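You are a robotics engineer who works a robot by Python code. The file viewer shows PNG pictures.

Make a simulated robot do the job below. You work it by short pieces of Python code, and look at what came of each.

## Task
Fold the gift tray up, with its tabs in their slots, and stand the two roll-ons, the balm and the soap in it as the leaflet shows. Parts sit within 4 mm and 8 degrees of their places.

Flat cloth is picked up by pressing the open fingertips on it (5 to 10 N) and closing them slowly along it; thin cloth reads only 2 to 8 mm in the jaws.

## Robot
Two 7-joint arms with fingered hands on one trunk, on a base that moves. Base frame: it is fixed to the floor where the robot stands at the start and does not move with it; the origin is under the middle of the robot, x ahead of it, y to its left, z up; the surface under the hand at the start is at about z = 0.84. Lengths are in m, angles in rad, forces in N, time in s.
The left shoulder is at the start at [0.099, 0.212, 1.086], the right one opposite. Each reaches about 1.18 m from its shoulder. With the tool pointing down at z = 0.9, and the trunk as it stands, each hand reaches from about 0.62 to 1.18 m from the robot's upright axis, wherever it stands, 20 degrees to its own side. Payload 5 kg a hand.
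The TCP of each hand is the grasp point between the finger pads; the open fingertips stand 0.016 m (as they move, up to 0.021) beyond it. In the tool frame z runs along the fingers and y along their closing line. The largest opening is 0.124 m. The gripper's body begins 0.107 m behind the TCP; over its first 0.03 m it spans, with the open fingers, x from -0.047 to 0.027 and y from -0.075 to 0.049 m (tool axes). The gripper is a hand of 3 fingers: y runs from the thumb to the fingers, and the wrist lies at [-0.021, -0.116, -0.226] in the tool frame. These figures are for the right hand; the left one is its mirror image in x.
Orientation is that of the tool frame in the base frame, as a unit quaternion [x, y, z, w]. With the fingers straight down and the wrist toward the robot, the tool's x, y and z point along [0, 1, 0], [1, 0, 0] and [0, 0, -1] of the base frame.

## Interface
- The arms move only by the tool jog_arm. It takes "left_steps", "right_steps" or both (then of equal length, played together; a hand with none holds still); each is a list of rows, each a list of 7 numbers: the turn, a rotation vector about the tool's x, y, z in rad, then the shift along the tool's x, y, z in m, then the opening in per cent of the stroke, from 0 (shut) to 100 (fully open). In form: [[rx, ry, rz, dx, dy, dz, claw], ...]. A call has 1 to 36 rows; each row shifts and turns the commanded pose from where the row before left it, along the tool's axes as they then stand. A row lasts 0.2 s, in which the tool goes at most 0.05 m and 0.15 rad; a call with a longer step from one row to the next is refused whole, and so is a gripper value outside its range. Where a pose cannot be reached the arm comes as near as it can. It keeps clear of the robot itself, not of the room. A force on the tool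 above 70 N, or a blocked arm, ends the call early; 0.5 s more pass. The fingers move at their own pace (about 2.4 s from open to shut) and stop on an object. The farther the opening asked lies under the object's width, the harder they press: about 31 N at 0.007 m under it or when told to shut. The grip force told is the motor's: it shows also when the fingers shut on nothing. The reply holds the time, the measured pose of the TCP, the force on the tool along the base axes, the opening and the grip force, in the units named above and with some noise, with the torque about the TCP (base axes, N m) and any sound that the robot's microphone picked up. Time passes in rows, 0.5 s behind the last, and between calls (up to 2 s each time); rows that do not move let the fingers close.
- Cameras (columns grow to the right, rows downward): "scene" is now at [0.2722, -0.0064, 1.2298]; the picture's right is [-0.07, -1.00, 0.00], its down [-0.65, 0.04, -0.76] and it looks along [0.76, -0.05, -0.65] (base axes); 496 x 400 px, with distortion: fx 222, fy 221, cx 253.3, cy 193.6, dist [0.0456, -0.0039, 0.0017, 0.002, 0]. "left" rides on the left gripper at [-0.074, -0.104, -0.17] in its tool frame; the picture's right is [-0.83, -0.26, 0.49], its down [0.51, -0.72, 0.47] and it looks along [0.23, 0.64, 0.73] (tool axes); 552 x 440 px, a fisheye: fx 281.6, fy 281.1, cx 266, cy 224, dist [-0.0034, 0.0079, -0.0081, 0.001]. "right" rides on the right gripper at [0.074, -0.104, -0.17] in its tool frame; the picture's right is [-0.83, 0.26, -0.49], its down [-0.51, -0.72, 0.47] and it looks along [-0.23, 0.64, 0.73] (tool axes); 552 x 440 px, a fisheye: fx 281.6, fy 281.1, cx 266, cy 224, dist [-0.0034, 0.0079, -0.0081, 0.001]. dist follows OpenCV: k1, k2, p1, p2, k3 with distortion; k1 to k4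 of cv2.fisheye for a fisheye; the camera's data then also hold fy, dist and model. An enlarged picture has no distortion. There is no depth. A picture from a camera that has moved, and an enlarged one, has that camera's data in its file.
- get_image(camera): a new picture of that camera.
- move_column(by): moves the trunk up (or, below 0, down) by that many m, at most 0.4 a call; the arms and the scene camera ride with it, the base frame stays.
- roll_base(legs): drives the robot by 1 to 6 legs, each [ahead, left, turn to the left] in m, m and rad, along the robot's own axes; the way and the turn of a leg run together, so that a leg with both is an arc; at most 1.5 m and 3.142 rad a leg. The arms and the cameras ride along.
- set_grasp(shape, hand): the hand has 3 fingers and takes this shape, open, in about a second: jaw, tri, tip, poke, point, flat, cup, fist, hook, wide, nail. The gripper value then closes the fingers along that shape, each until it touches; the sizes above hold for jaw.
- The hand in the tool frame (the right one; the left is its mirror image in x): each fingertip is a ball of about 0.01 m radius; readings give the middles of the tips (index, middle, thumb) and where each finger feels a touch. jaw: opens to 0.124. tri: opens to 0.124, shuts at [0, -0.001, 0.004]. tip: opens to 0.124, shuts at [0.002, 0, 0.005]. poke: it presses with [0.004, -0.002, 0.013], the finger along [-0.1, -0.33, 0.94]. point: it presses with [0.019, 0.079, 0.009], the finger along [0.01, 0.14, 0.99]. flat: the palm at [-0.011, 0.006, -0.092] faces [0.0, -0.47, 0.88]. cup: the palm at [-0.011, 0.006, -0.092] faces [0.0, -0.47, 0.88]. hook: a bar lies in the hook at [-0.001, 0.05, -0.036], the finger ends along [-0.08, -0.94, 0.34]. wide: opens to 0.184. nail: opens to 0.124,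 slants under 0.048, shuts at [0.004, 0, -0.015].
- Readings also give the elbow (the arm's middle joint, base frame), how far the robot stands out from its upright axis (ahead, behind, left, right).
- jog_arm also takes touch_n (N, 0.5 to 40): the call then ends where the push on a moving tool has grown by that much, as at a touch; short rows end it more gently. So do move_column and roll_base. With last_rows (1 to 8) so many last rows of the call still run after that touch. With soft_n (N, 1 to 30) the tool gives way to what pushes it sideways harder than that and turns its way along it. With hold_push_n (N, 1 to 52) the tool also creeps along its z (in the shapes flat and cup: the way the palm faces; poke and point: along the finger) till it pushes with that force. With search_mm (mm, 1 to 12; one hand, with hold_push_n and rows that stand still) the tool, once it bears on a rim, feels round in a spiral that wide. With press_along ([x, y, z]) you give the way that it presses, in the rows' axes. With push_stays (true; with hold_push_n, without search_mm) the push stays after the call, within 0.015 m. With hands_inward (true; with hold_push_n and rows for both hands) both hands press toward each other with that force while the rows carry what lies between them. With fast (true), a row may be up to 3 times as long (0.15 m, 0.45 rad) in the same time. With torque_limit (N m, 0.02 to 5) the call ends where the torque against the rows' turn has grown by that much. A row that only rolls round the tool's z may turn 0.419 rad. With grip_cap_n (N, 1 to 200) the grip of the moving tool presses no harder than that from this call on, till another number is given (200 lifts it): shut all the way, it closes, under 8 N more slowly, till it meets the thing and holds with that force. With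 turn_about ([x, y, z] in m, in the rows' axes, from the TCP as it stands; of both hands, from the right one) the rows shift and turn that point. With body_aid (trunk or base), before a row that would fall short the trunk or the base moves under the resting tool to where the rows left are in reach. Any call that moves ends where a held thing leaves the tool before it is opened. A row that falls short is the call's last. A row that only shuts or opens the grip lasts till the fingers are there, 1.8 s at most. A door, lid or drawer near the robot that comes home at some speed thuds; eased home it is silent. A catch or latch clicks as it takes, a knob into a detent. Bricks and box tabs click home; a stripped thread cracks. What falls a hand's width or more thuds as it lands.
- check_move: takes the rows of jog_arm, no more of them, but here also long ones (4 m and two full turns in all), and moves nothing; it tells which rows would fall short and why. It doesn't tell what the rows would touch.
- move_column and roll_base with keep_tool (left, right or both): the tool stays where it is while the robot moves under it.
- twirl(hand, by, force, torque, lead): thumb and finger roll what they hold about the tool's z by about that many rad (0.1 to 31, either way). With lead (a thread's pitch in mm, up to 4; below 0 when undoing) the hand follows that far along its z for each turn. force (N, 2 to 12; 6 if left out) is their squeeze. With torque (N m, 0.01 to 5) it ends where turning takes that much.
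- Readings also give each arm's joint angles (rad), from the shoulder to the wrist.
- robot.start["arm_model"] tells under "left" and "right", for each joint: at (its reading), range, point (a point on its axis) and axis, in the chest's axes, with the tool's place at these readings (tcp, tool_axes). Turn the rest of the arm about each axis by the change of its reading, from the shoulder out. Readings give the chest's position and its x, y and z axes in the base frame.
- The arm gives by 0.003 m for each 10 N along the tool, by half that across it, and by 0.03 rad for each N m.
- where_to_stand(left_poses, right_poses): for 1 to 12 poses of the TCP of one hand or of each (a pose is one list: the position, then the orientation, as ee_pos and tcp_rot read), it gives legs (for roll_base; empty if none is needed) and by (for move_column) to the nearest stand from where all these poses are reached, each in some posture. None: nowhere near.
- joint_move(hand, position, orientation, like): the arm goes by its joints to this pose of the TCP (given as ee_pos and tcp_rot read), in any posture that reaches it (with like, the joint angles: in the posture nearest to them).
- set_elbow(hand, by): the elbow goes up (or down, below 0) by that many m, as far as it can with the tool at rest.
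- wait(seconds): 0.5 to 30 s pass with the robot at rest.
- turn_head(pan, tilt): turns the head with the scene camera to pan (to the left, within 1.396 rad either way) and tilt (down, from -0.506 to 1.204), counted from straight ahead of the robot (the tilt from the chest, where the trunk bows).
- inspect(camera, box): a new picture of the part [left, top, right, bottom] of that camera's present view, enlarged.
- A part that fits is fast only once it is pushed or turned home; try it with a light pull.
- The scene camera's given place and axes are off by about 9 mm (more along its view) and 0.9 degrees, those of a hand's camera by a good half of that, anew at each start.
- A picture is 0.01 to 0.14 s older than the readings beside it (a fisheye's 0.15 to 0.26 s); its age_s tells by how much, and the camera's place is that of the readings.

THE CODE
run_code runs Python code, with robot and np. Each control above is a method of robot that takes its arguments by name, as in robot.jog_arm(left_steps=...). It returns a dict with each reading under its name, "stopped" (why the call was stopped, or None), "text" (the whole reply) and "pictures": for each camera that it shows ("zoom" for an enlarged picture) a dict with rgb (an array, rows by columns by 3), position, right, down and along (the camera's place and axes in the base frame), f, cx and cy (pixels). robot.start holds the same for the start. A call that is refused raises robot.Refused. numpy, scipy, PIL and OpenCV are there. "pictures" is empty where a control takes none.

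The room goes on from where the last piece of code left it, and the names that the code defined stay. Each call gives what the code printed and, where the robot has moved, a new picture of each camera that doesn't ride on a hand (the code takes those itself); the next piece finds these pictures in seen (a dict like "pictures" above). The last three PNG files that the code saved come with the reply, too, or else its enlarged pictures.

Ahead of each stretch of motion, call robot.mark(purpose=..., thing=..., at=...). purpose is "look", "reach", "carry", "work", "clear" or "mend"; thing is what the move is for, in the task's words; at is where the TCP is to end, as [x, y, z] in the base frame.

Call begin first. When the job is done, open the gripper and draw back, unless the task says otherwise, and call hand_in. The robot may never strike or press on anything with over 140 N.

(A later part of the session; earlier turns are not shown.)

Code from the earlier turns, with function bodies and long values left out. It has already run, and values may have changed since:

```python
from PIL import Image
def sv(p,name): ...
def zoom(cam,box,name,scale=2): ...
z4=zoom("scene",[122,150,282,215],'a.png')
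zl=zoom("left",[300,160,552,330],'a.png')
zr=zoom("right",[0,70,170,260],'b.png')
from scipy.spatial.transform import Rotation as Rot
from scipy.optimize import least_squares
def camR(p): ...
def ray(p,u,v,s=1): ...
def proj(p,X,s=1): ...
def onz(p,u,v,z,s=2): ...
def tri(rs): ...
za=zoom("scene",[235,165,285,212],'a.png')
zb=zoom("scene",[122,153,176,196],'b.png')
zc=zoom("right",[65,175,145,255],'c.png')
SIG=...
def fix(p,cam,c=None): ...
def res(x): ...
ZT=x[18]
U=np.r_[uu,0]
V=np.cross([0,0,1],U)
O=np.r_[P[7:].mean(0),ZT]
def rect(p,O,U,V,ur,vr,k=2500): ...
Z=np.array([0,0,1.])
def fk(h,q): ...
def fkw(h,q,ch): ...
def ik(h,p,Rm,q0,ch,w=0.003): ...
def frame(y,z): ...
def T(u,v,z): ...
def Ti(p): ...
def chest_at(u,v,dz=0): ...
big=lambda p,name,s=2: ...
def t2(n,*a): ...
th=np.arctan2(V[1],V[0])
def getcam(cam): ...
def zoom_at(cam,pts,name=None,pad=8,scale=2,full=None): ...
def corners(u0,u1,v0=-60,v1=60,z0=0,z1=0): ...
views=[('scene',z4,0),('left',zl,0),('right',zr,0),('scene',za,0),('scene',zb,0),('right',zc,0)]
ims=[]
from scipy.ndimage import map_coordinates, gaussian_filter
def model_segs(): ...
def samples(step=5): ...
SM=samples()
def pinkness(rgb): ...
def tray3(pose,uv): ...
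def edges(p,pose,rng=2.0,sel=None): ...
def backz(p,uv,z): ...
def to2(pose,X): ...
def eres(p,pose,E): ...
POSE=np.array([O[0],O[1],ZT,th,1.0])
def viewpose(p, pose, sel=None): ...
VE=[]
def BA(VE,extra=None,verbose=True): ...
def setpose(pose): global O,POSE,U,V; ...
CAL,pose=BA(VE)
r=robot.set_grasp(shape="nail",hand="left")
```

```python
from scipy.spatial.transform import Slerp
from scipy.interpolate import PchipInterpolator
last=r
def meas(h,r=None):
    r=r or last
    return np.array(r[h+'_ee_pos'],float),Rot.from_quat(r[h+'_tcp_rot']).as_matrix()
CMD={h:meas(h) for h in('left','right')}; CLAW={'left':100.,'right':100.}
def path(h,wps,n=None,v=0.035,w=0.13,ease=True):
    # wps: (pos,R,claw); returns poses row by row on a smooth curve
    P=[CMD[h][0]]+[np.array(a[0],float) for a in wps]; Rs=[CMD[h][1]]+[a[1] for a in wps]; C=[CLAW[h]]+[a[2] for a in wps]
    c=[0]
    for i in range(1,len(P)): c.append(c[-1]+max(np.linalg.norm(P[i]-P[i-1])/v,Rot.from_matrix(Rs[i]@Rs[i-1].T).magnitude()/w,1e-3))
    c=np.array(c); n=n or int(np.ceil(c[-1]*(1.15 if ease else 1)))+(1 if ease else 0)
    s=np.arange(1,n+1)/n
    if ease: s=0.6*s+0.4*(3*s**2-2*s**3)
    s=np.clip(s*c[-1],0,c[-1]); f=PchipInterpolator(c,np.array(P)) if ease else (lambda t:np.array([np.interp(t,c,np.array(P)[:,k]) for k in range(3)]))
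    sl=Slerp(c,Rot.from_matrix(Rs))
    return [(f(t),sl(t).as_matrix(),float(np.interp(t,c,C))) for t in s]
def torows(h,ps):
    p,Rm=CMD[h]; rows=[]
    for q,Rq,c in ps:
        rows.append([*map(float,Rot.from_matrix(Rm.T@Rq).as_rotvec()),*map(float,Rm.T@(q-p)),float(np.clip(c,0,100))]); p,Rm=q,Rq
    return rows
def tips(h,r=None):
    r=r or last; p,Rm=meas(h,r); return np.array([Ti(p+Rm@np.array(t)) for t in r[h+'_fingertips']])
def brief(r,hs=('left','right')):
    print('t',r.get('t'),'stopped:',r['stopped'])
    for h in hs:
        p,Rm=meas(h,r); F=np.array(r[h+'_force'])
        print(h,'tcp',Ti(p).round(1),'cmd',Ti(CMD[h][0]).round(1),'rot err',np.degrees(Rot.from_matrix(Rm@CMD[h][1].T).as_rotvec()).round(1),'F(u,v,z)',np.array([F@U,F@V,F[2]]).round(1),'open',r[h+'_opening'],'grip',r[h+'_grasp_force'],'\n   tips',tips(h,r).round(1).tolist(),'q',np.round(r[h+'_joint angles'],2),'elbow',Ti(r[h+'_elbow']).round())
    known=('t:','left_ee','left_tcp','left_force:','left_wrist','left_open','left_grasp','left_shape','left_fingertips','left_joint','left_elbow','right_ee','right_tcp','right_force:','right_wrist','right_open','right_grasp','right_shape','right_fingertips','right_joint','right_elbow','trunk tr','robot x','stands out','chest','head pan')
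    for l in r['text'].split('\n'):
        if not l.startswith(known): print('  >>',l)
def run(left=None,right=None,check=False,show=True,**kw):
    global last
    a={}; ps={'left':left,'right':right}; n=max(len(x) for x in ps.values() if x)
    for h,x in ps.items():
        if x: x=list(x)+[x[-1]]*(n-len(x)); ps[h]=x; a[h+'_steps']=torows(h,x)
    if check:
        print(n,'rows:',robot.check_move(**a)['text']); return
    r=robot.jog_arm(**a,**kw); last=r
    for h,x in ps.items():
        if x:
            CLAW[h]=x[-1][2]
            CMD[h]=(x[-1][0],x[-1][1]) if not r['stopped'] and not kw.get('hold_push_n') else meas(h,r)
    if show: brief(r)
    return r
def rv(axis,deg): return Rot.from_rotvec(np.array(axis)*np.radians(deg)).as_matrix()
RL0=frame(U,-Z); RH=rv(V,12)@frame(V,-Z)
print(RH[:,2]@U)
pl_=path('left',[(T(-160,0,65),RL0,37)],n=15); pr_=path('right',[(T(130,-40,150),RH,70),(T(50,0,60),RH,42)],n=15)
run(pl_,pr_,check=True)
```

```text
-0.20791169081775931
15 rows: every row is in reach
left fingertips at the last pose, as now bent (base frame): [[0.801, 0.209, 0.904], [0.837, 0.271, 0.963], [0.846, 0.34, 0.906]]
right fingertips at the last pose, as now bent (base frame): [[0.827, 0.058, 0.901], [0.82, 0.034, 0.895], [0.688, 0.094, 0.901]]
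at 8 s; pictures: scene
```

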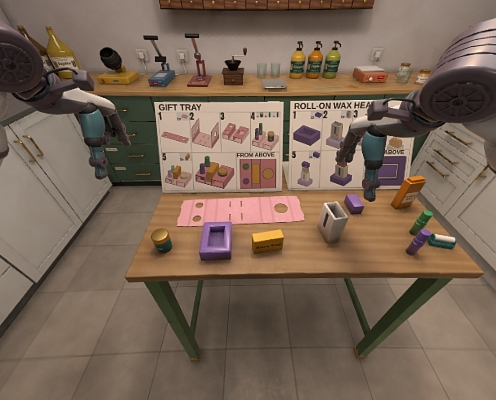

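```python
r=run(pl_,pr_)
def tipsW(h,r=None):
    r=r or last; p,Rm=meas(h,r); return np.array([p+Rm@np.array(t) for t in r[h+'_fingertips']])
big(getcam('left'),'a.png')
zt=zoom_at('left',tipsW('left')[[0,2]],'b.png',pad=35)
zt2=zoom_at('right',list(tipsW('left'))+[T(-180,0,0)],'c.png',pad=20)
```

```text
t 11.1 stopped: None
left tcp [-161.3    0.1   64.6] cmd [-160.   -0.   65.] rot err [-0.1 -0.1  0.2] F(u,v,z) [0.3 0.2 0.5] open 0.046 grip 0.0 
   tips [[-129.2, -2.2, 78.4], [-165.6, 12.8, 121.5], [-195.2, -2.4, 78.4]] q [ 1.36  0.63 -0.6   1.59  1.5  -1.62 -0.9 ] elbow [-463. -350.  128.]
right tcp [50.1 -1.  59.9] cmd [50. -0. 60.] rot err [-0.4 -0.1  0.1] F(u,v,z) [-1.   0.4 -0.6] open 0.0514 grip 0.0 
   tips [[41.0, 30.2, 57.4], [64.2, 34.2, 53.5], [49.5, -37.2, 57.1]] q [ 1.41  0.61 -0.94  1.98 -2.5   1.47 -2.03] elbow [ 478. -328.  128.]
  >> left joints allow a turn about the tool's z of: [2.269, -3.491]
  >> right joints allow a turn about the tool's z of: [5.236, -0.873]
at 11 s; pictures: scene, a.png, b.png, c.png
```

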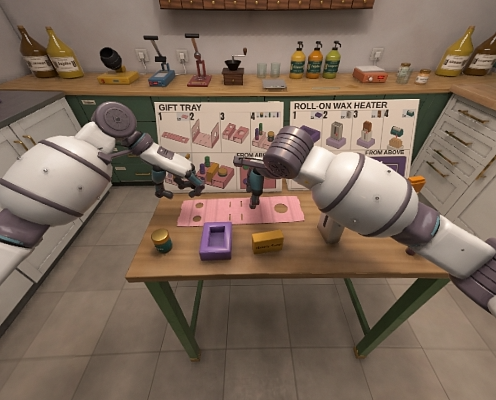

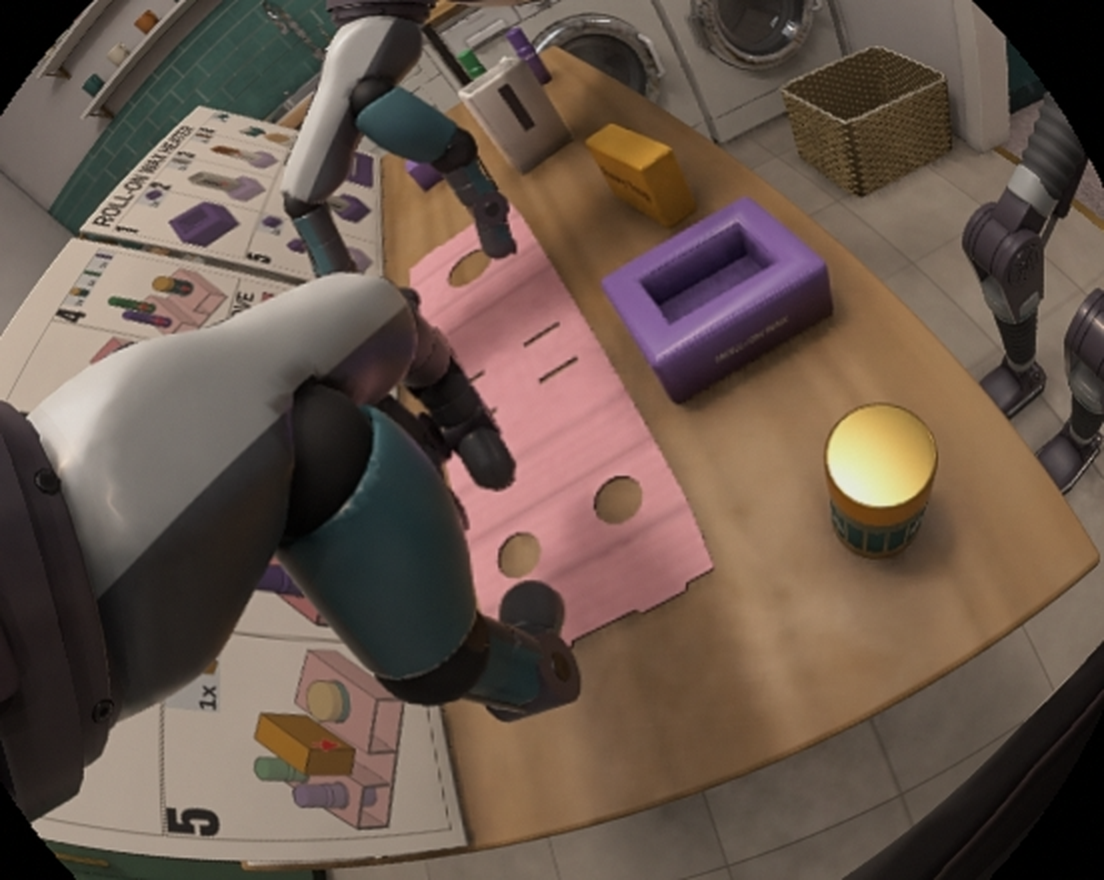

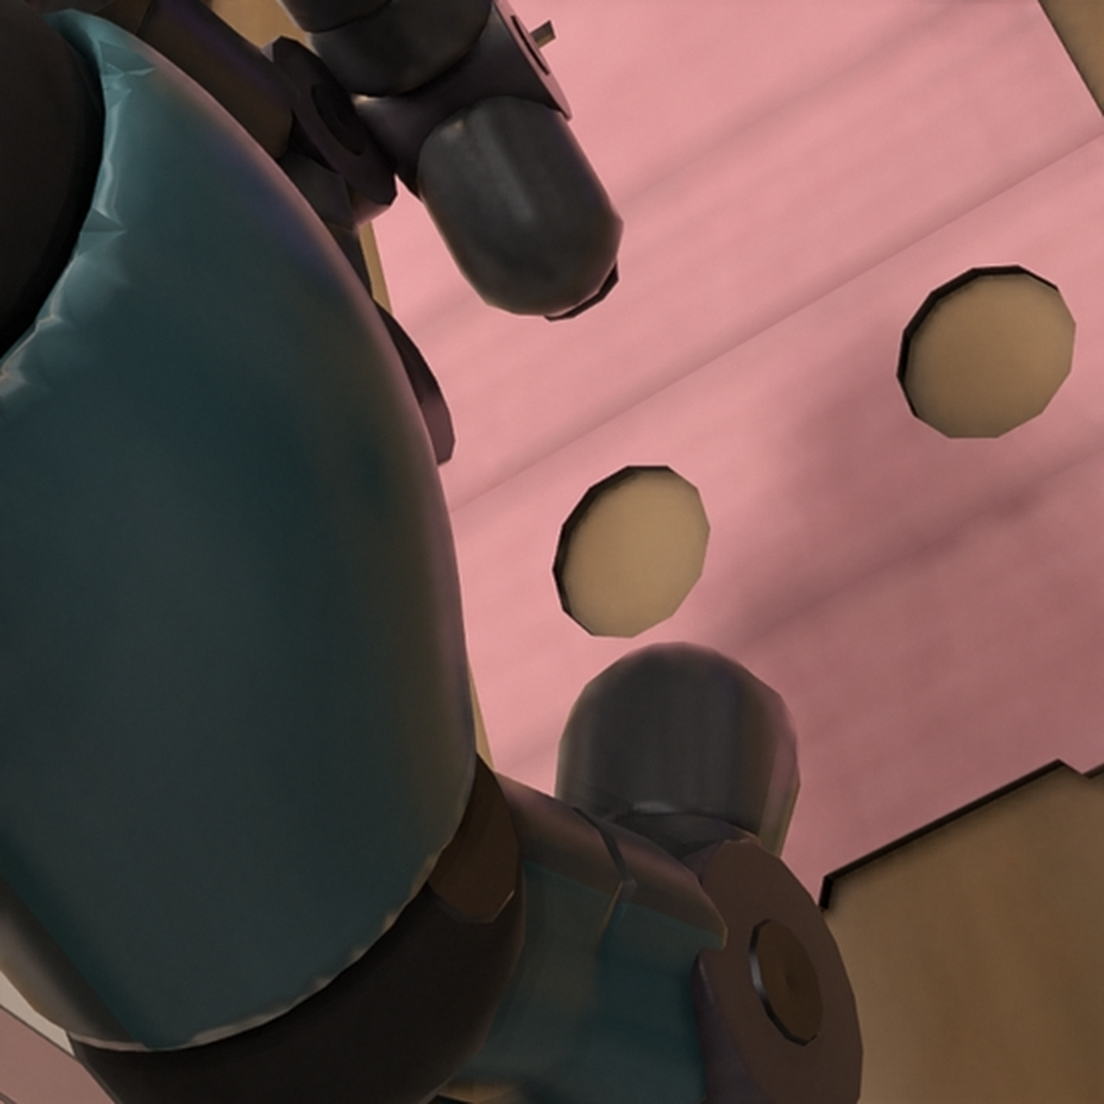

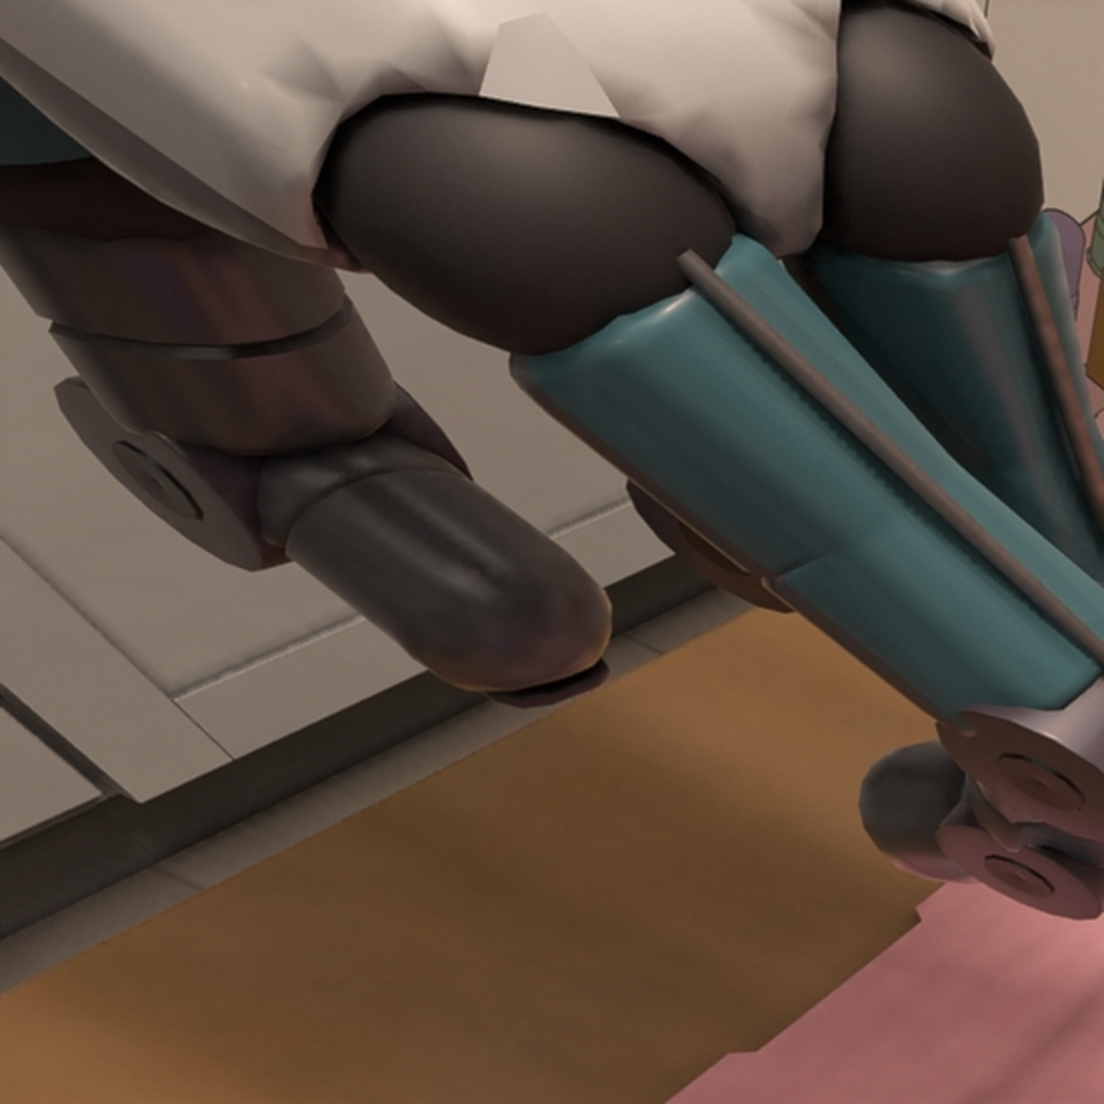

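```python
from PIL import ImageDraw
def overlay(p,cam,name,pts=(),lines=(),balls=(),s=2):
    im=Image.fromarray(np.asarray(p['rgb']).astype(np.uint8)).resize((p['rgb'].shape[1]*s,p['rgb'].shape[0]*s),Image.LANCZOS); d=ImageDraw.Draw(im); q=fix(p,cam)
    for X in pts:
        u,v=proj(q,X,s)[0]; d.line([u-5,v,u+5,v],fill=(0,255,0)); d.line([u,v-5,u,v+5],fill=(0,255,0))
    for Lx in lines: d.line([tuple(a) for a in proj(q,np.array(Lx),s)],fill=(0,255,255))
    for X in balls:
        w=X-q['position']; w/=np.linalg.norm(w); a=np.cross(w,[0.3,0.5,0.8]); a/=np.linalg.norm(a); b=np.cross(w,a); t=np.linspace(0,2*np.pi,40)
        d.line([tuple(k) for k in proj(q,X+0.01*(np.cos(t)[:,None]*a+np.sin(t)[:,None]*b),s)],fill=(255,255,0))
    im.save(name)
for cam,rg in (('left',(-185,20)),('left',(10,220)),('right',(-185,-40)),('right',(-60,100)),('right',(80,220)),('scene',(-185,20)),('scene',(10,220))):
    try:
        z=zoom_at(cam,corners(*rg),pad=4); q,E,e=viewpose(fix(z,cam),POSE); print(cam,len(E),round(e,2),Ti(q[:3]).round(1),round(np.degrees(q[3]),2))
        if len(E)>25 and e<0.5: VE.append((cam,z,2,E))
    except Exception as ex: print(cam,rg,ex)
CAL,pose=BA(VE); print(Ti(pose[:3])); setpose(pose)
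print(tips('left'))
zs_=zoom_at('scene',tipsW('left')[[0,2]],pad=15); overlay(zs_,'scene','a.png',balls=tipsW('left'))
overlay(zt,'left','b.png',balls=tipsW('left'))
overlay(zt2,'right','c.png',balls=tipsW('left'))
```

```text
left 120 0.49 [-1.8 -4.5 -2.2] -18.45
left 100 0.48 [ 1.2 -4.3 -5.1] -18.38
right 98 0.27 [-1.6 -0.6 -0.4] -18.43
right 122 0.25 [-1.8 -0.6 -0.7] -18.46
right 50 0.35 [-0.7 -0.5 -3.6] -18.35
scene 154 0.27 [-0.1 -1.7  1.7] -18.36
scene 133 0.28 [-0.5 -0.1  0.4] -18.44
{'scene': array([-0.0016,  0.0112, -0.0035, -0.0105,  0.0007, -0.0037]), 'left': array([-0.0013,  0.0046, -0.0031, -0.0041,  0.0069,  0.0015]), 'right': array([ 0.0008, -0.007 ,  0.0001, -0.0012, -0.0054, -0.0038])} 
pose [ 0.7725  0.1217  0.8423 -0.318   1.0041] sd [0.0008 0.0008 0.0024 0.0023 0.0024] bo [0.0009 0.0004 0.0001] 
 [[-0.0799 -0.3464 -0.1028 -0.1632  0.4086 -0.8787]
 [ 0.2723  0.6166  0.1889 -0.8966  0.7891  1.2129]
 [-0.2247 -0.0968 -0.1289  0.9487 -1.0743 -0.1873]
 [-0.2075  0.0818  0.1636  0.2571 -0.6474  1.4334]
 [ 0.2247 -0.1361 -0.3593  0.0881 -0.1218  0.1959]
 [ 0.0052 -0.0736  0.182  -0.3875  0.6084 -2.181 ]
 [ 0.005   0.274  -0.0847  0.127  -0.633   0.4424]
 [-0.0165 -0.054  -0.0715 -0.0589  0.2868 -0.2566]
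 [-0.0124 -0.1092  0.1436 -0.1688  0.3318 -0.2178]]
[-2.538  -0.2927 -1.0521]
[[-126.6776   -1.6386   79.4426]
 [-163.0575   13.4424  122.5171]
 [-192.6776   -1.6755   79.4331]]
at 11 s; pictures: a.png, b.png, c.png
```

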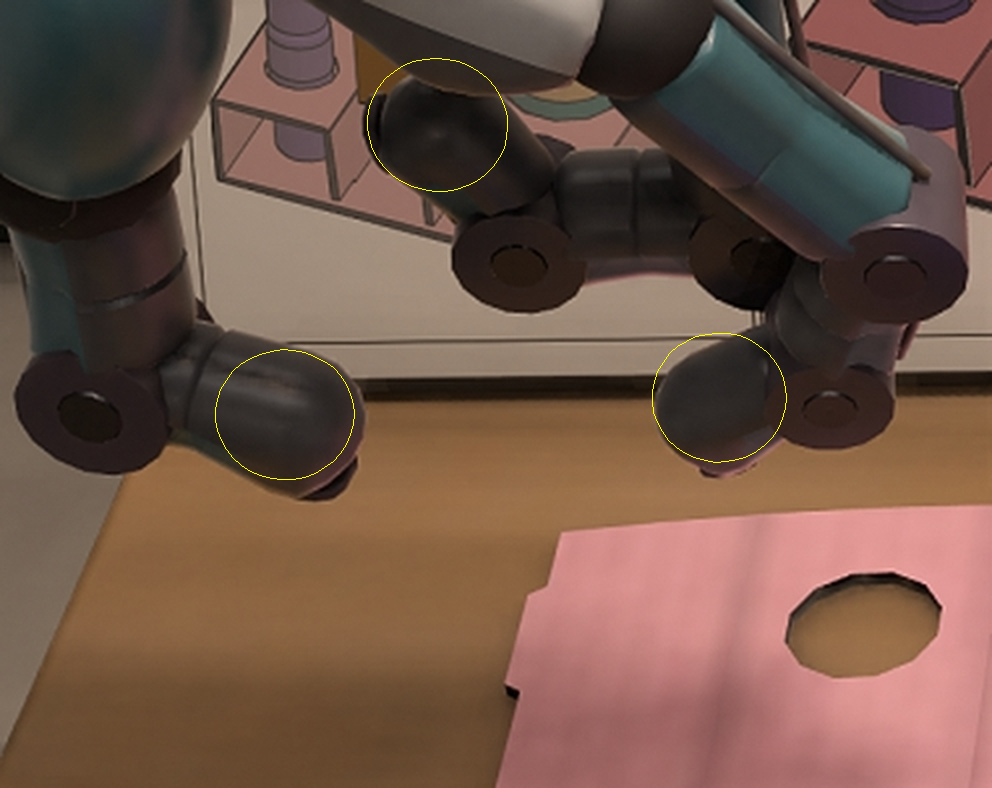

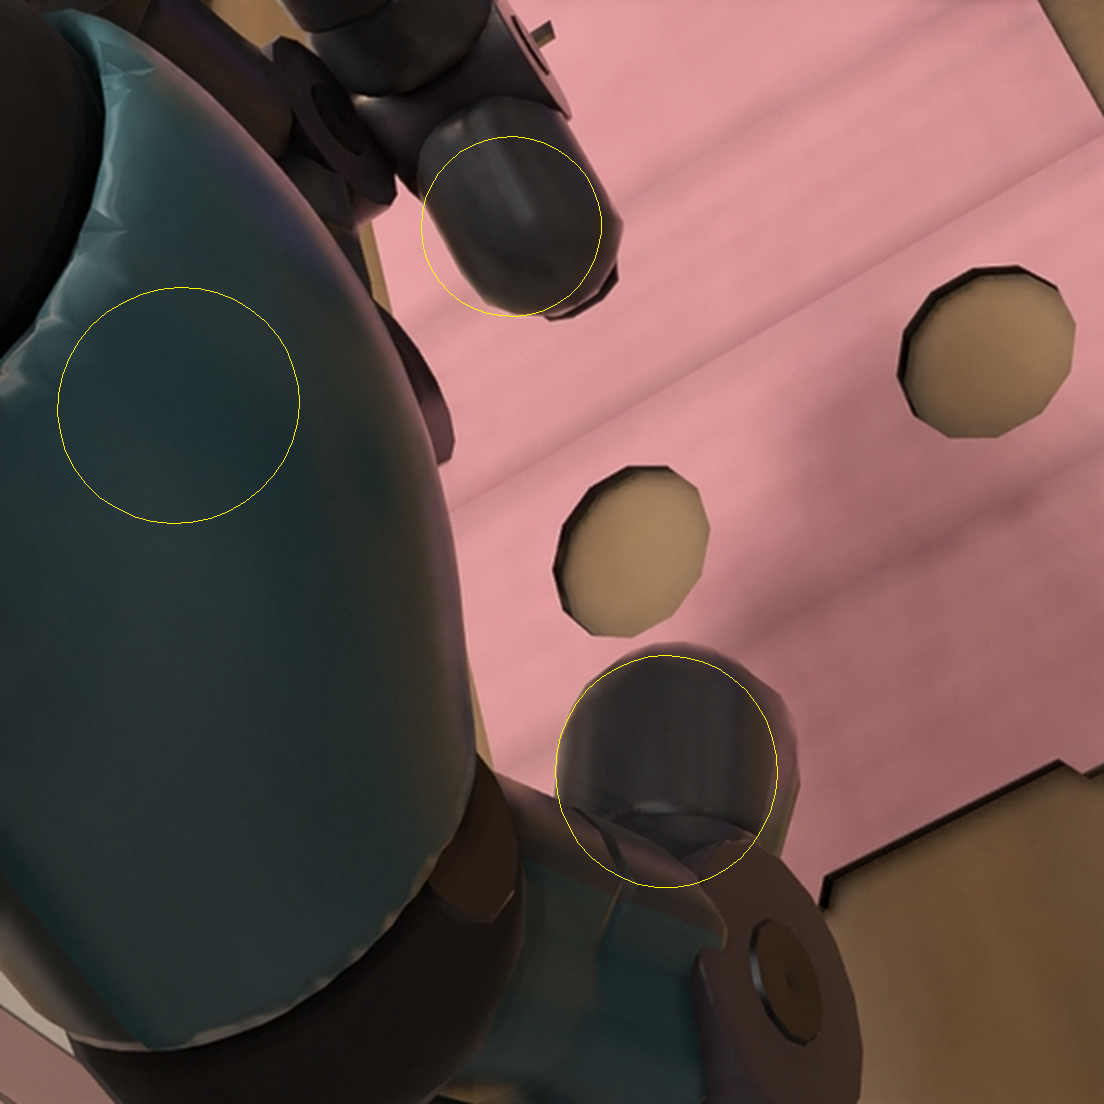

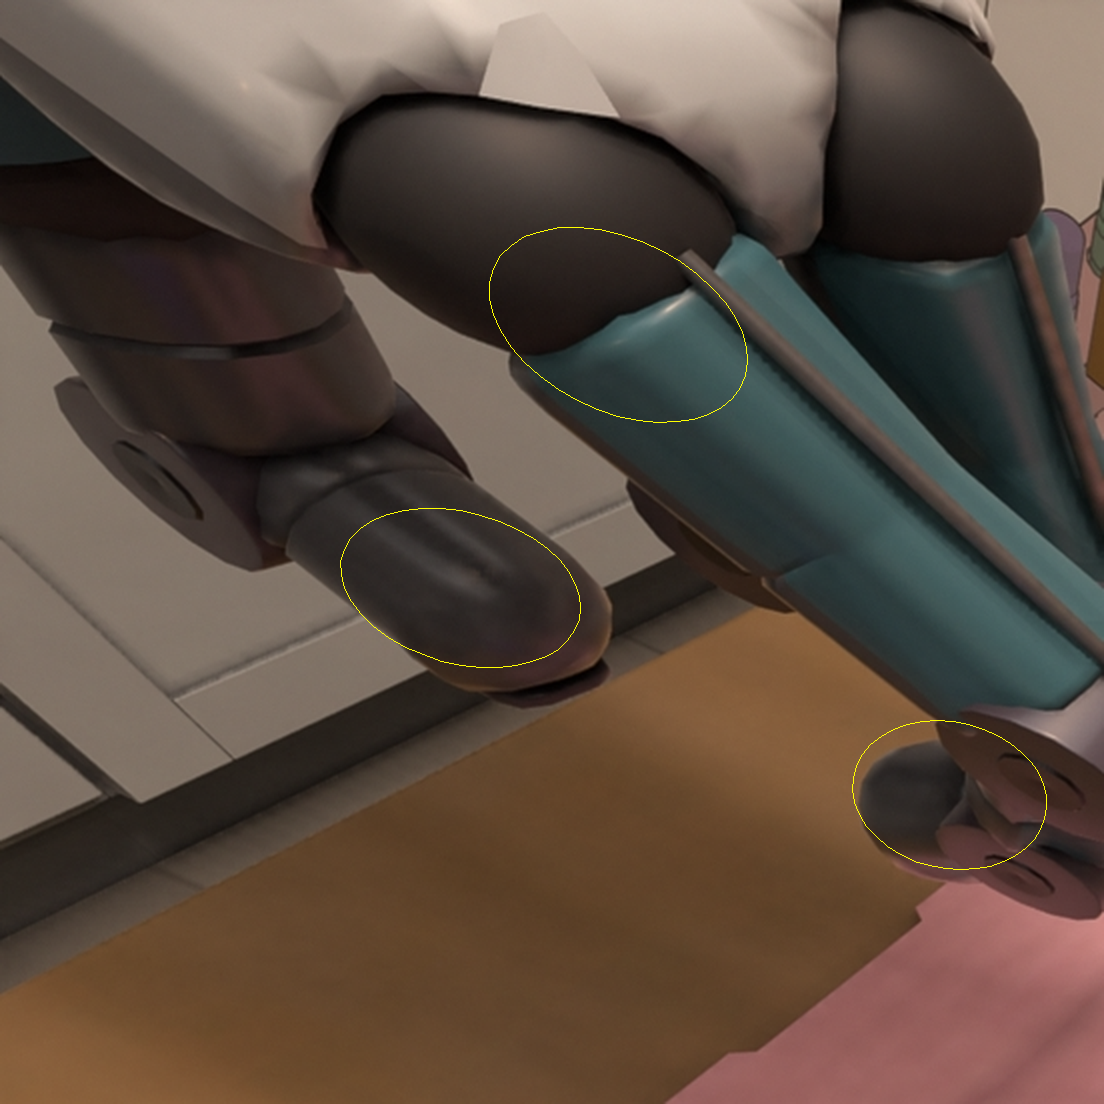

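```python
print(last['left_fingertips'],last['right_fingertips'])
RH=rv(U,3)@rv(V,12)@frame(V,-Z)
tr=np.array(last['right_fingertips']); print((RH@tr.T)[2])
RL1=rv(V,-2.7)@frame(U,-Z); tl=np.array(last['left_fingertips']); print((RL1@tl.T)[2])
def by_tip(tipw,Rm,t): return tipw-Rm@np.array(t)
pL=by_tip(T(-189.5,0,14.5),RL1,tl[2]); print(Ti(pL))
robot.mark(purpose="reach",thing="gift tray's floor and left flap",at=pL.round(4).tolist())
r=run(path('left',[(pL,RL1,37)],n=5),path('right',[(T(48,0,21),RH,42)],n=5))
def still(h,n,claw=None): return [(CMD[h][0],CMD[h][1],CLAW[h] if claw is None else claw)]*n
def tool_dir(h,d): return [float(a) for a in CMD[h][1].T@np.array(d,float)]
robot.mark(purpose="work",thing="hold the gift tray's floor down",at=T(48,0,14).round(4).tolist())
r=run(right=still('right',7),hold_push_n=9,push_stays=True,press_along=tool_dir('right',-Z))
```

```text
[[-0.0024, 0.0321, -0.0137], [0.0128, -0.0042, -0.0568], [-0.0024, -0.0339, -0.0138]] [[0.0083, 0.0312, 0.0044], [-0.0152, 0.0351, 0.0036], [0.0001, -0.0362, 0.0028]]
[-0.0009 -0.0048 -0.0046]
[0.0152 0.0565 0.0122]
[-154.9876    2.4       2.3122]
t 12.7 stopped: None
left tcp [-156.1    2.9    1.7] cmd [-155.     2.4    2.3] rot err [ 0.3 -0.   0. ] F(u,v,z) [0.1 0.  0. ] open 0.046 grip 0.1 
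   tips [[-123.3, -0.2, 18.2], [-162.7, 15.8, 58.2], [-191.1, 0.9, 16.1]] q [ 1.28  0.62 -0.59  1.54  1.49 -1.54 -1.  ] elbow [-453. -366.  100.]
right tcp [47.9 -1.4 21.3] cmd [48.  0. 21.] rot err [ 0.   0.2 -0.2] F(u,v,z) [-0.3  0.4  0.1] open 0.0518 grip 0.0 
   tips [[39.4, 34.0, 20.6], [61.0, 33.5, 14.6], [46.9, -38.2, 16.9]] q [ 1.35  0.62 -0.97  1.98 -2.61  1.39 -2.  ] elbow [ 485. -346.  113.]
  >> left joints allow a turn about the tool's z of: [2.269, -3.491]
  >> right joints allow a turn about the tool's z of: [5.236, -0.873]
t 14.6 stopped: None
left tcp [-156.1    2.4    2.2] cmd [-155.     2.4    2.3] rot err [ 0.3 -0.   0. ] F(u,v,z) [ 1.   0.4 -0.1] open 0.046 grip 0.1 
   tips [[-123.3, -0.8, 18.7], [-162.8, 15.2, 58.7], [-191.2, 0.4, 16.6]] q [ 1.28  0.62 -0.59  1.54  1.49 -1.54 -1.  ] elbow [-453. -366.  100.]
right tcp [48.8 -1.4 19. ] cmd [48.8 -1.4 19. ] rot err [0. 0. 0.] F(u,v,z) [0.6 0.3 9.1] open 0.0526 grip 0.1 
   tips [[40.2, 33.9, 18.1], [62.2, 34.3, 12.6], [48.2, -37.2, 13.8]] q [ 1.35  0.62 -0.98  1.98 -2.6   1.39 -2.01] elbow [ 482. -346.  111.]
  >> left_mean force: [0.03, 0.04, 0.07]
  >> right_mean force: [-0.11, -0.01, 7.87]
  >> right_still pressing with: 9
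  >> right_touch: [-, [-0.0206, 0.033, 0.0164], [-0.008, -0.039, 0.0148]]
  >> right joints allow a turn about the tool's z of: [5.236, -0.873]
at 15 s; pictures: scene
```

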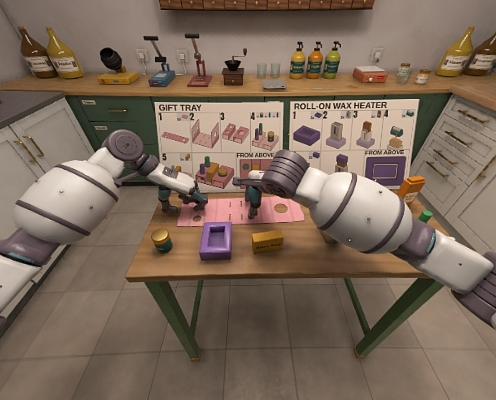

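```python
print(last.keys()); print(last['right_touch'])
def touches(h,r=None):
    r=r or last; p,Rm=meas(h,r); return [None if (t is None or isinstance(t,str)) else Ti(p+Rm@np.array(t)).round(1).tolist() for t in r.get(h+'_touch',[])]
print(touches('right'))
p,Rm=meas('right'); zc_=np.mean([(p+Rm@np.array(t))[2] for t in ([-0.0206,0.033,0.0164],[-0.008,-0.039,0.0148])]); print(zc_)
CAL,pose=BA(VE,extra=lambda cs,pose:[(pose[2]-zc_)/0.0006]); print(Ti(pose[:3])); setpose(pose)
print(tips('left'))
zs_=zoom_at('scene',tipsW('left')[[0,2]],pad=15); overlay(zs_,'scene','a.png',balls=tipsW('left'),lines=[[T(-175.5,-56,0),T(-175.5,56,0)]])
zt=zoom_at('left',tipsW('left')[[0,2]],pad=30);overlay(zt,'left','b.png',balls=tipsW('left'),lines=[[T(-175.5,-56,0),T(-175.5,56,0)]])
```

```text
dict_keys(['stopped', 'text', 't', 'left_ee_pos', 'left_tcp_rot', 'left_force', 'left_mean force', 'left_wrist_torque', 'left_opening', 'left_grasp_force', 'left_shape', 'left_fingertips', 'left_joint angles', 'left_elbow', 'right_ee_pos', 'right_tcp_rot', 'right_force', 'right_mean force', 'right_still pressing with', 'right_wrist_torque', 'right_opening', 'right_grasp_force', 'right_shape', 'right_fingertips', 'right_touch', 'right_joint angles', 'right_elbow', "right joints allow a turn about the tool's z of", 'trunk travel left (down, up)', 'robot x, y, heading', 'stands out', 'chest position', 'chest axes', 'head pan, tilt', 'pictures'])
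[None, [-0.0206, 0.033, 0.0164], [-0.008, -0.039, 0.0148]]
[None, [65.5, 32.5, 0.1], [53.6, -39.7, 1.2]]
0.8429392085032609
{'scene': array([-0.0017,  0.0108, -0.0037, -0.0105,  0.0007, -0.0036]), 'left': array([-0.0016,  0.0043, -0.0034, -0.0041,  0.0069,  0.0015]), 'right': array([ 0.0009, -0.0074, -0.0002, -0.0012, -0.0053, -0.0037])} 
pose [ 0.7725  0.1218  0.8429 -0.3181  1.0037] sd [0.0008 0.0008 0.0006 0.0023 0.002 ] bo [0.0008 0.0003 0.0001] 
 [[-0.078  -0.3419 -0.0962 -0.1706  0.4083 -0.8767]
 [ 0.276   0.62    0.192  -0.9013  0.7974  1.2071]
 [-0.2368 -0.1063 -0.1429  0.9648 -1.0836 -0.1827]
 [-0.2066  0.0818  0.1685  0.2552 -0.6437  1.4382]
 [ 0.2304 -0.1342 -0.3523  0.0844 -0.1145  0.1942]
 [ 0.0014 -0.0779  0.1647 -0.383   0.5981 -2.1788]
 [ 0.0029  0.266  -0.0947  0.1451 -0.6417  0.4443]
 [-0.0163 -0.051  -0.0668 -0.0678  0.2908 -0.2573]
 [-0.0122 -0.1061  0.1484 -0.1778  0.3359 -0.2184]]
[-0.07   -0.0372  0.596 ]
[[-123.2296   -0.7562   18.1208]
 [-162.687    15.2702   58.1514]
 [-191.1025    0.3998   16.0168]]
at 15 s; pictures: a.png, b.png
```

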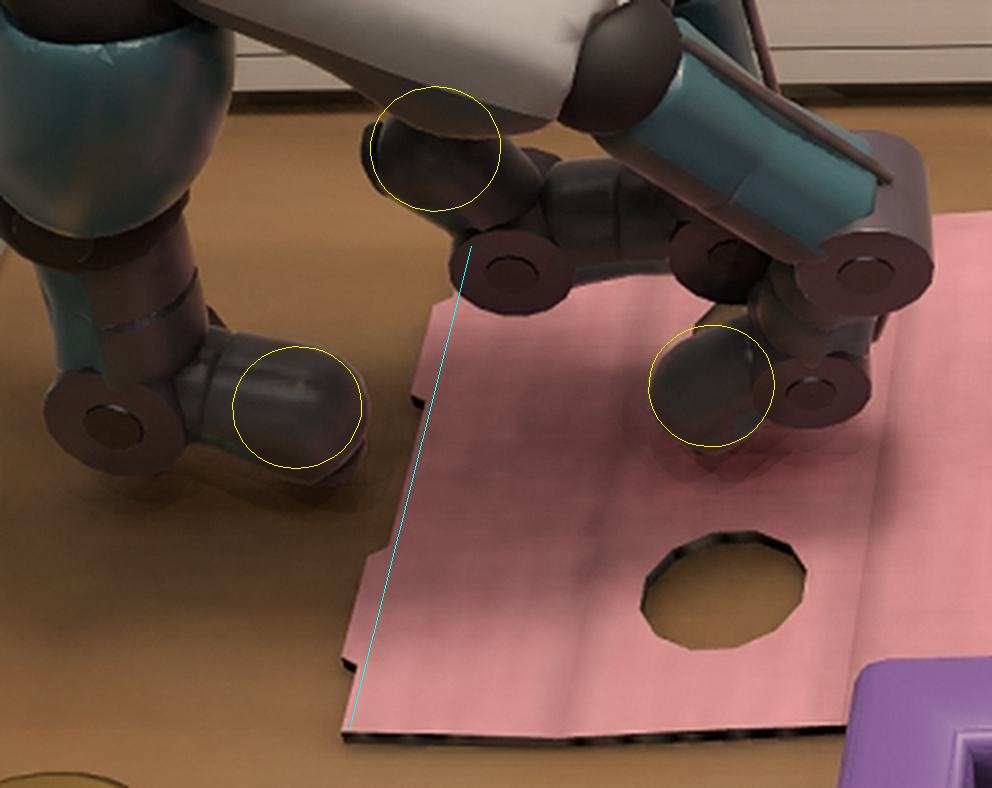

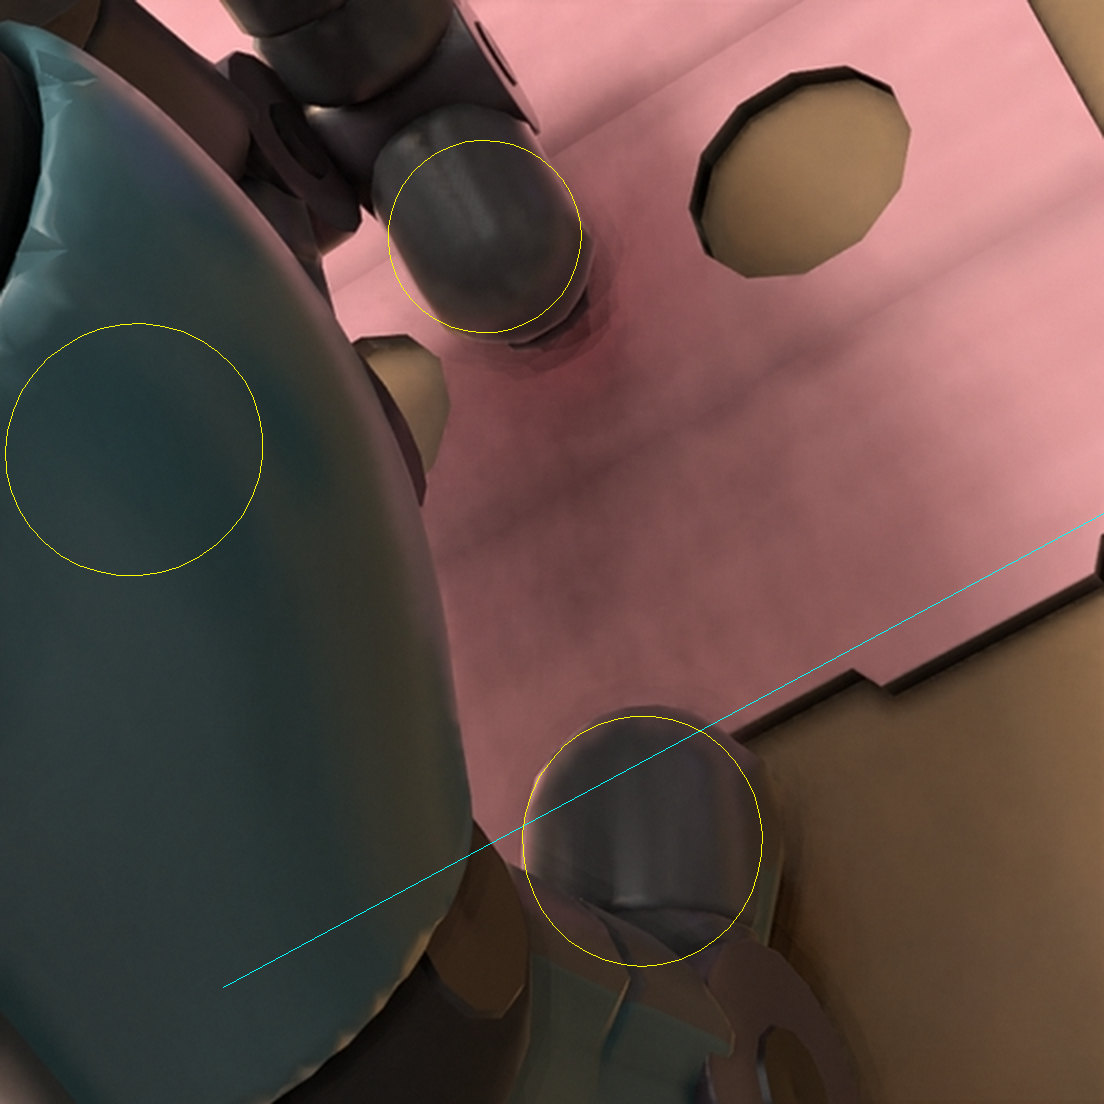

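```python
robot.mark(purpose="reach",thing="gift tray's left flap",at=(CMD['left'][0]-0.007*Z).round(4).tolist())
p0=CMD['left'][0]
r=run(left=[(p0-Z*d/1000,RL1,37) for d in (1.5,3,4,4,4,4,4,4)],hold_push_n=2.5)
print(touches('left'))
zs_=zoom_at('scene',tipsW('left')[[0,2]],pad=15); overlay(zs_,'scene','a.png')
zt=zoom_at('left',tipsW('left')[[0,2]],pad=30);overlay(zt,'left','b.png')
```

```text
t 16.6 stopped: None
left tcp [-156.7    1.9   -6.1] cmd [-156.7    1.9   -6.1] rot err [0. 0. 0.] F(u,v,z) [-1.2  1.8  2.3] open 0.046 grip 0.2 
   tips [[-124.0, -1.3, 10.5], [-163.6, 14.7, 50.4], [-191.8, -0.1, 8.2]] q [ 1.27  0.62 -0.59  1.54  1.48 -1.54 -1.  ] elbow [-452. -365.  101.]
right tcp [48.8 -1.3 18.6] cmd [48.9 -1.4 18.4] rot err [0. 0. 0.] F(u,v,z) [-0.3  0.8  9.8] open 0.0519 grip 0.1 
   tips [[40.2, 34.1, 17.7], [62.2, 34.4, 12.2], [48.1, -37.1, 13.4]] q [ 1.35  0.62 -0.98  1.98 -2.6   1.39 -2.01] elbow [ 482. -346.  110.]
  >> left_mean force: [0.8, -0.18, 2.95]
  >> left_touch: [[-0.0081, 0.0283, -0.0037], -, -]
  >> right_mean force: [1.12, -0.3, 9.38]
  >> right_still pressing with: 9
  >> right_touch: [-, -, [-0.0084, -0.0392, 0.0149]]
  >> left joints allow a turn about the tool's z of: [2.269, -2.443]
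[[-128.6, -6.2, -1.1], None, None]
at 17 s; pictures: scene, a.png, b.png
```

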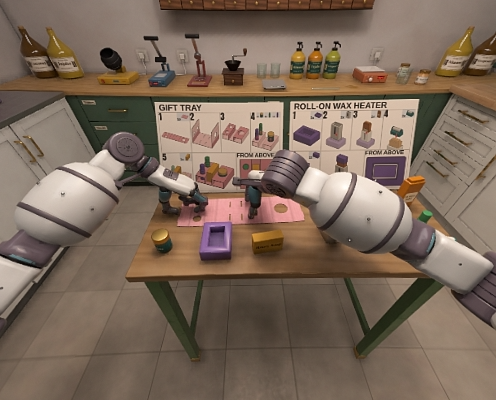

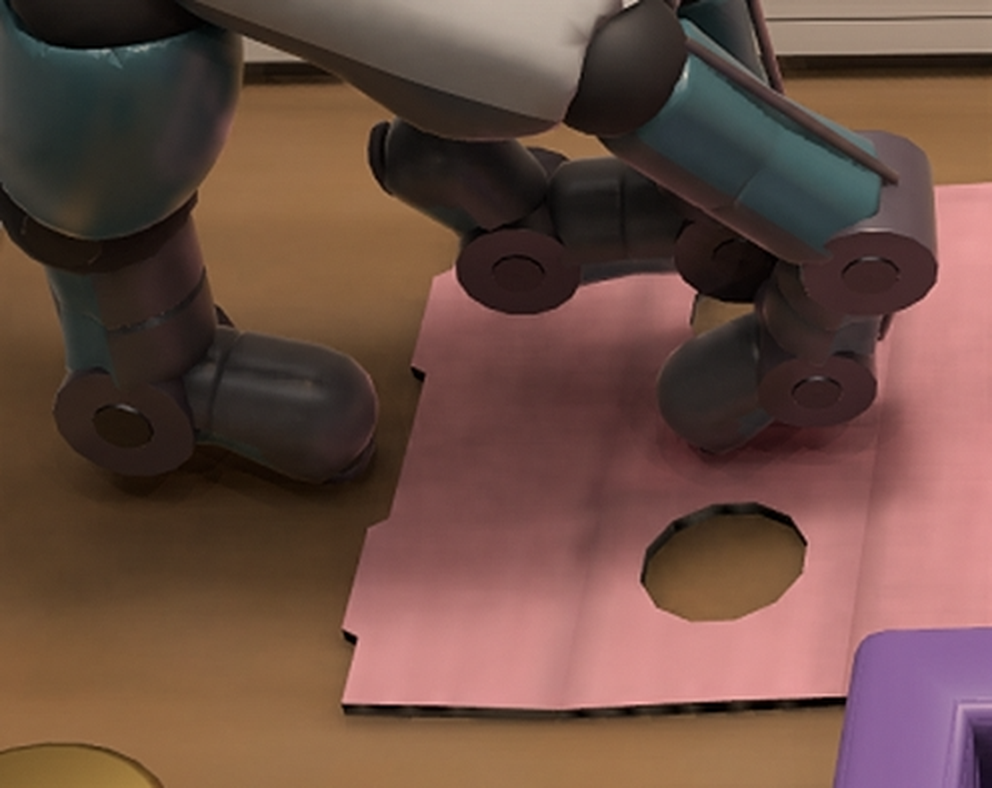

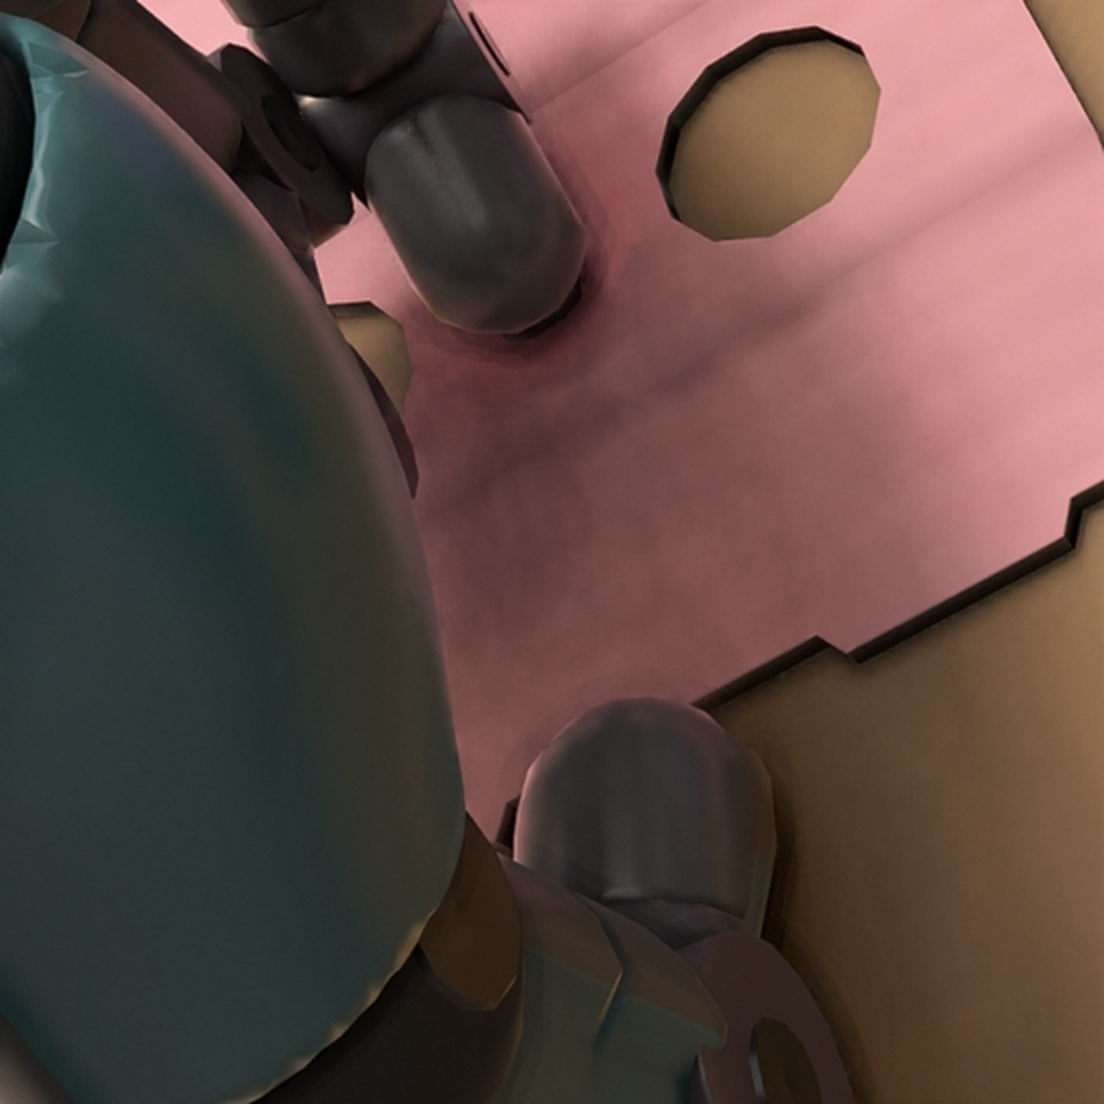

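```python
tl=np.array(last['left_fingertips']); C0=tipsW('left')[2]
RL2=rv(V,-1.3)@RL1
CMD['left']=(CMD['left'][0],RL1)
def thumb_at(C,Rm): return C-Rm@tl[2]
ps=[]
for k,d in enumerate((1,2,3,4,5,5.8,6.6,7.4,8.0)):
    Rm=rv(V,-1.3*min(1,(k+1)/2))@RL1
    ps.append((thumb_at(C0+U*d/1000,Rm),Rm,37))
ps+=[ps[-1]]*2
robot.mark(purpose="work",thing="get under the gift tray's left flap",at=ps[-1][0].round(4).tolist())
try: r=run(left=ps,hold_push_n=2.5,touch_n=5)
except robot.Refused as e: print(e)
print(touches('left'))
zs_=zoom_at('scene',tipsW('left')[[0,2]],pad=15); overlay(zs_,'scene','a.png')
zt=zoom_at('left',tipsW('left')[[0,2]],pad=30);overlay(zt,'left','b.png')
```

```text
t 19.0 stopped: None
left tcp [-149.1    2.1   -5.8] cmd [-149.1    2.1   -5.8] rot err [0. 0. 0.] F(u,v,z) [-3.7  0.   3.7] open 0.0466 grip 0.0 
   tips [[-115.4, -1.2, 10.7], [-157.3, 14.8, 50.6], [-184.3, -1.0, 7.5]] q [ 1.26  0.61 -0.59  1.53  1.49 -1.53 -1.  ] elbow [-452. -367.   94.]
right tcp [48.7 -1.3 18.4] cmd [48.9 -1.4 18.4] rot err [-0.2 -0.1 -0. ] F(u,v,z) [0.4 1.2 8.3] open 0.0527 grip 0.0 
   tips [[40.0, 34.1, 17.6], [63.1, 35.5, 12.7], [48.4, -38.1, 13.5]] q [ 1.35  0.62 -0.98  1.98 -2.61  1.38 -2.01] elbow [ 482. -346.  110.]
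  >> left_mean force: [1.99, 3.37, 2.6]
  >> left_touch: [[-0.0084, 0.0296, -0.0043], -, [0.0012, -0.0281, -0.0053]]
  >> right_mean force: [1.39, -0.6, 8.92]
  >> right_still pressing with: 9
  >> right_touch: [-, [-0.0219, 0.033, 0.0159], [-0.0082, -0.0398, 0.0156]]
  >> left joints allow a turn about the tool's z of: [2.269, -2.443]
[[-119.9, -6.3, 0.6], None, [-177.5, 3.2, -2.5]]
at 19 s; pictures: scene, a.png, b.png
```

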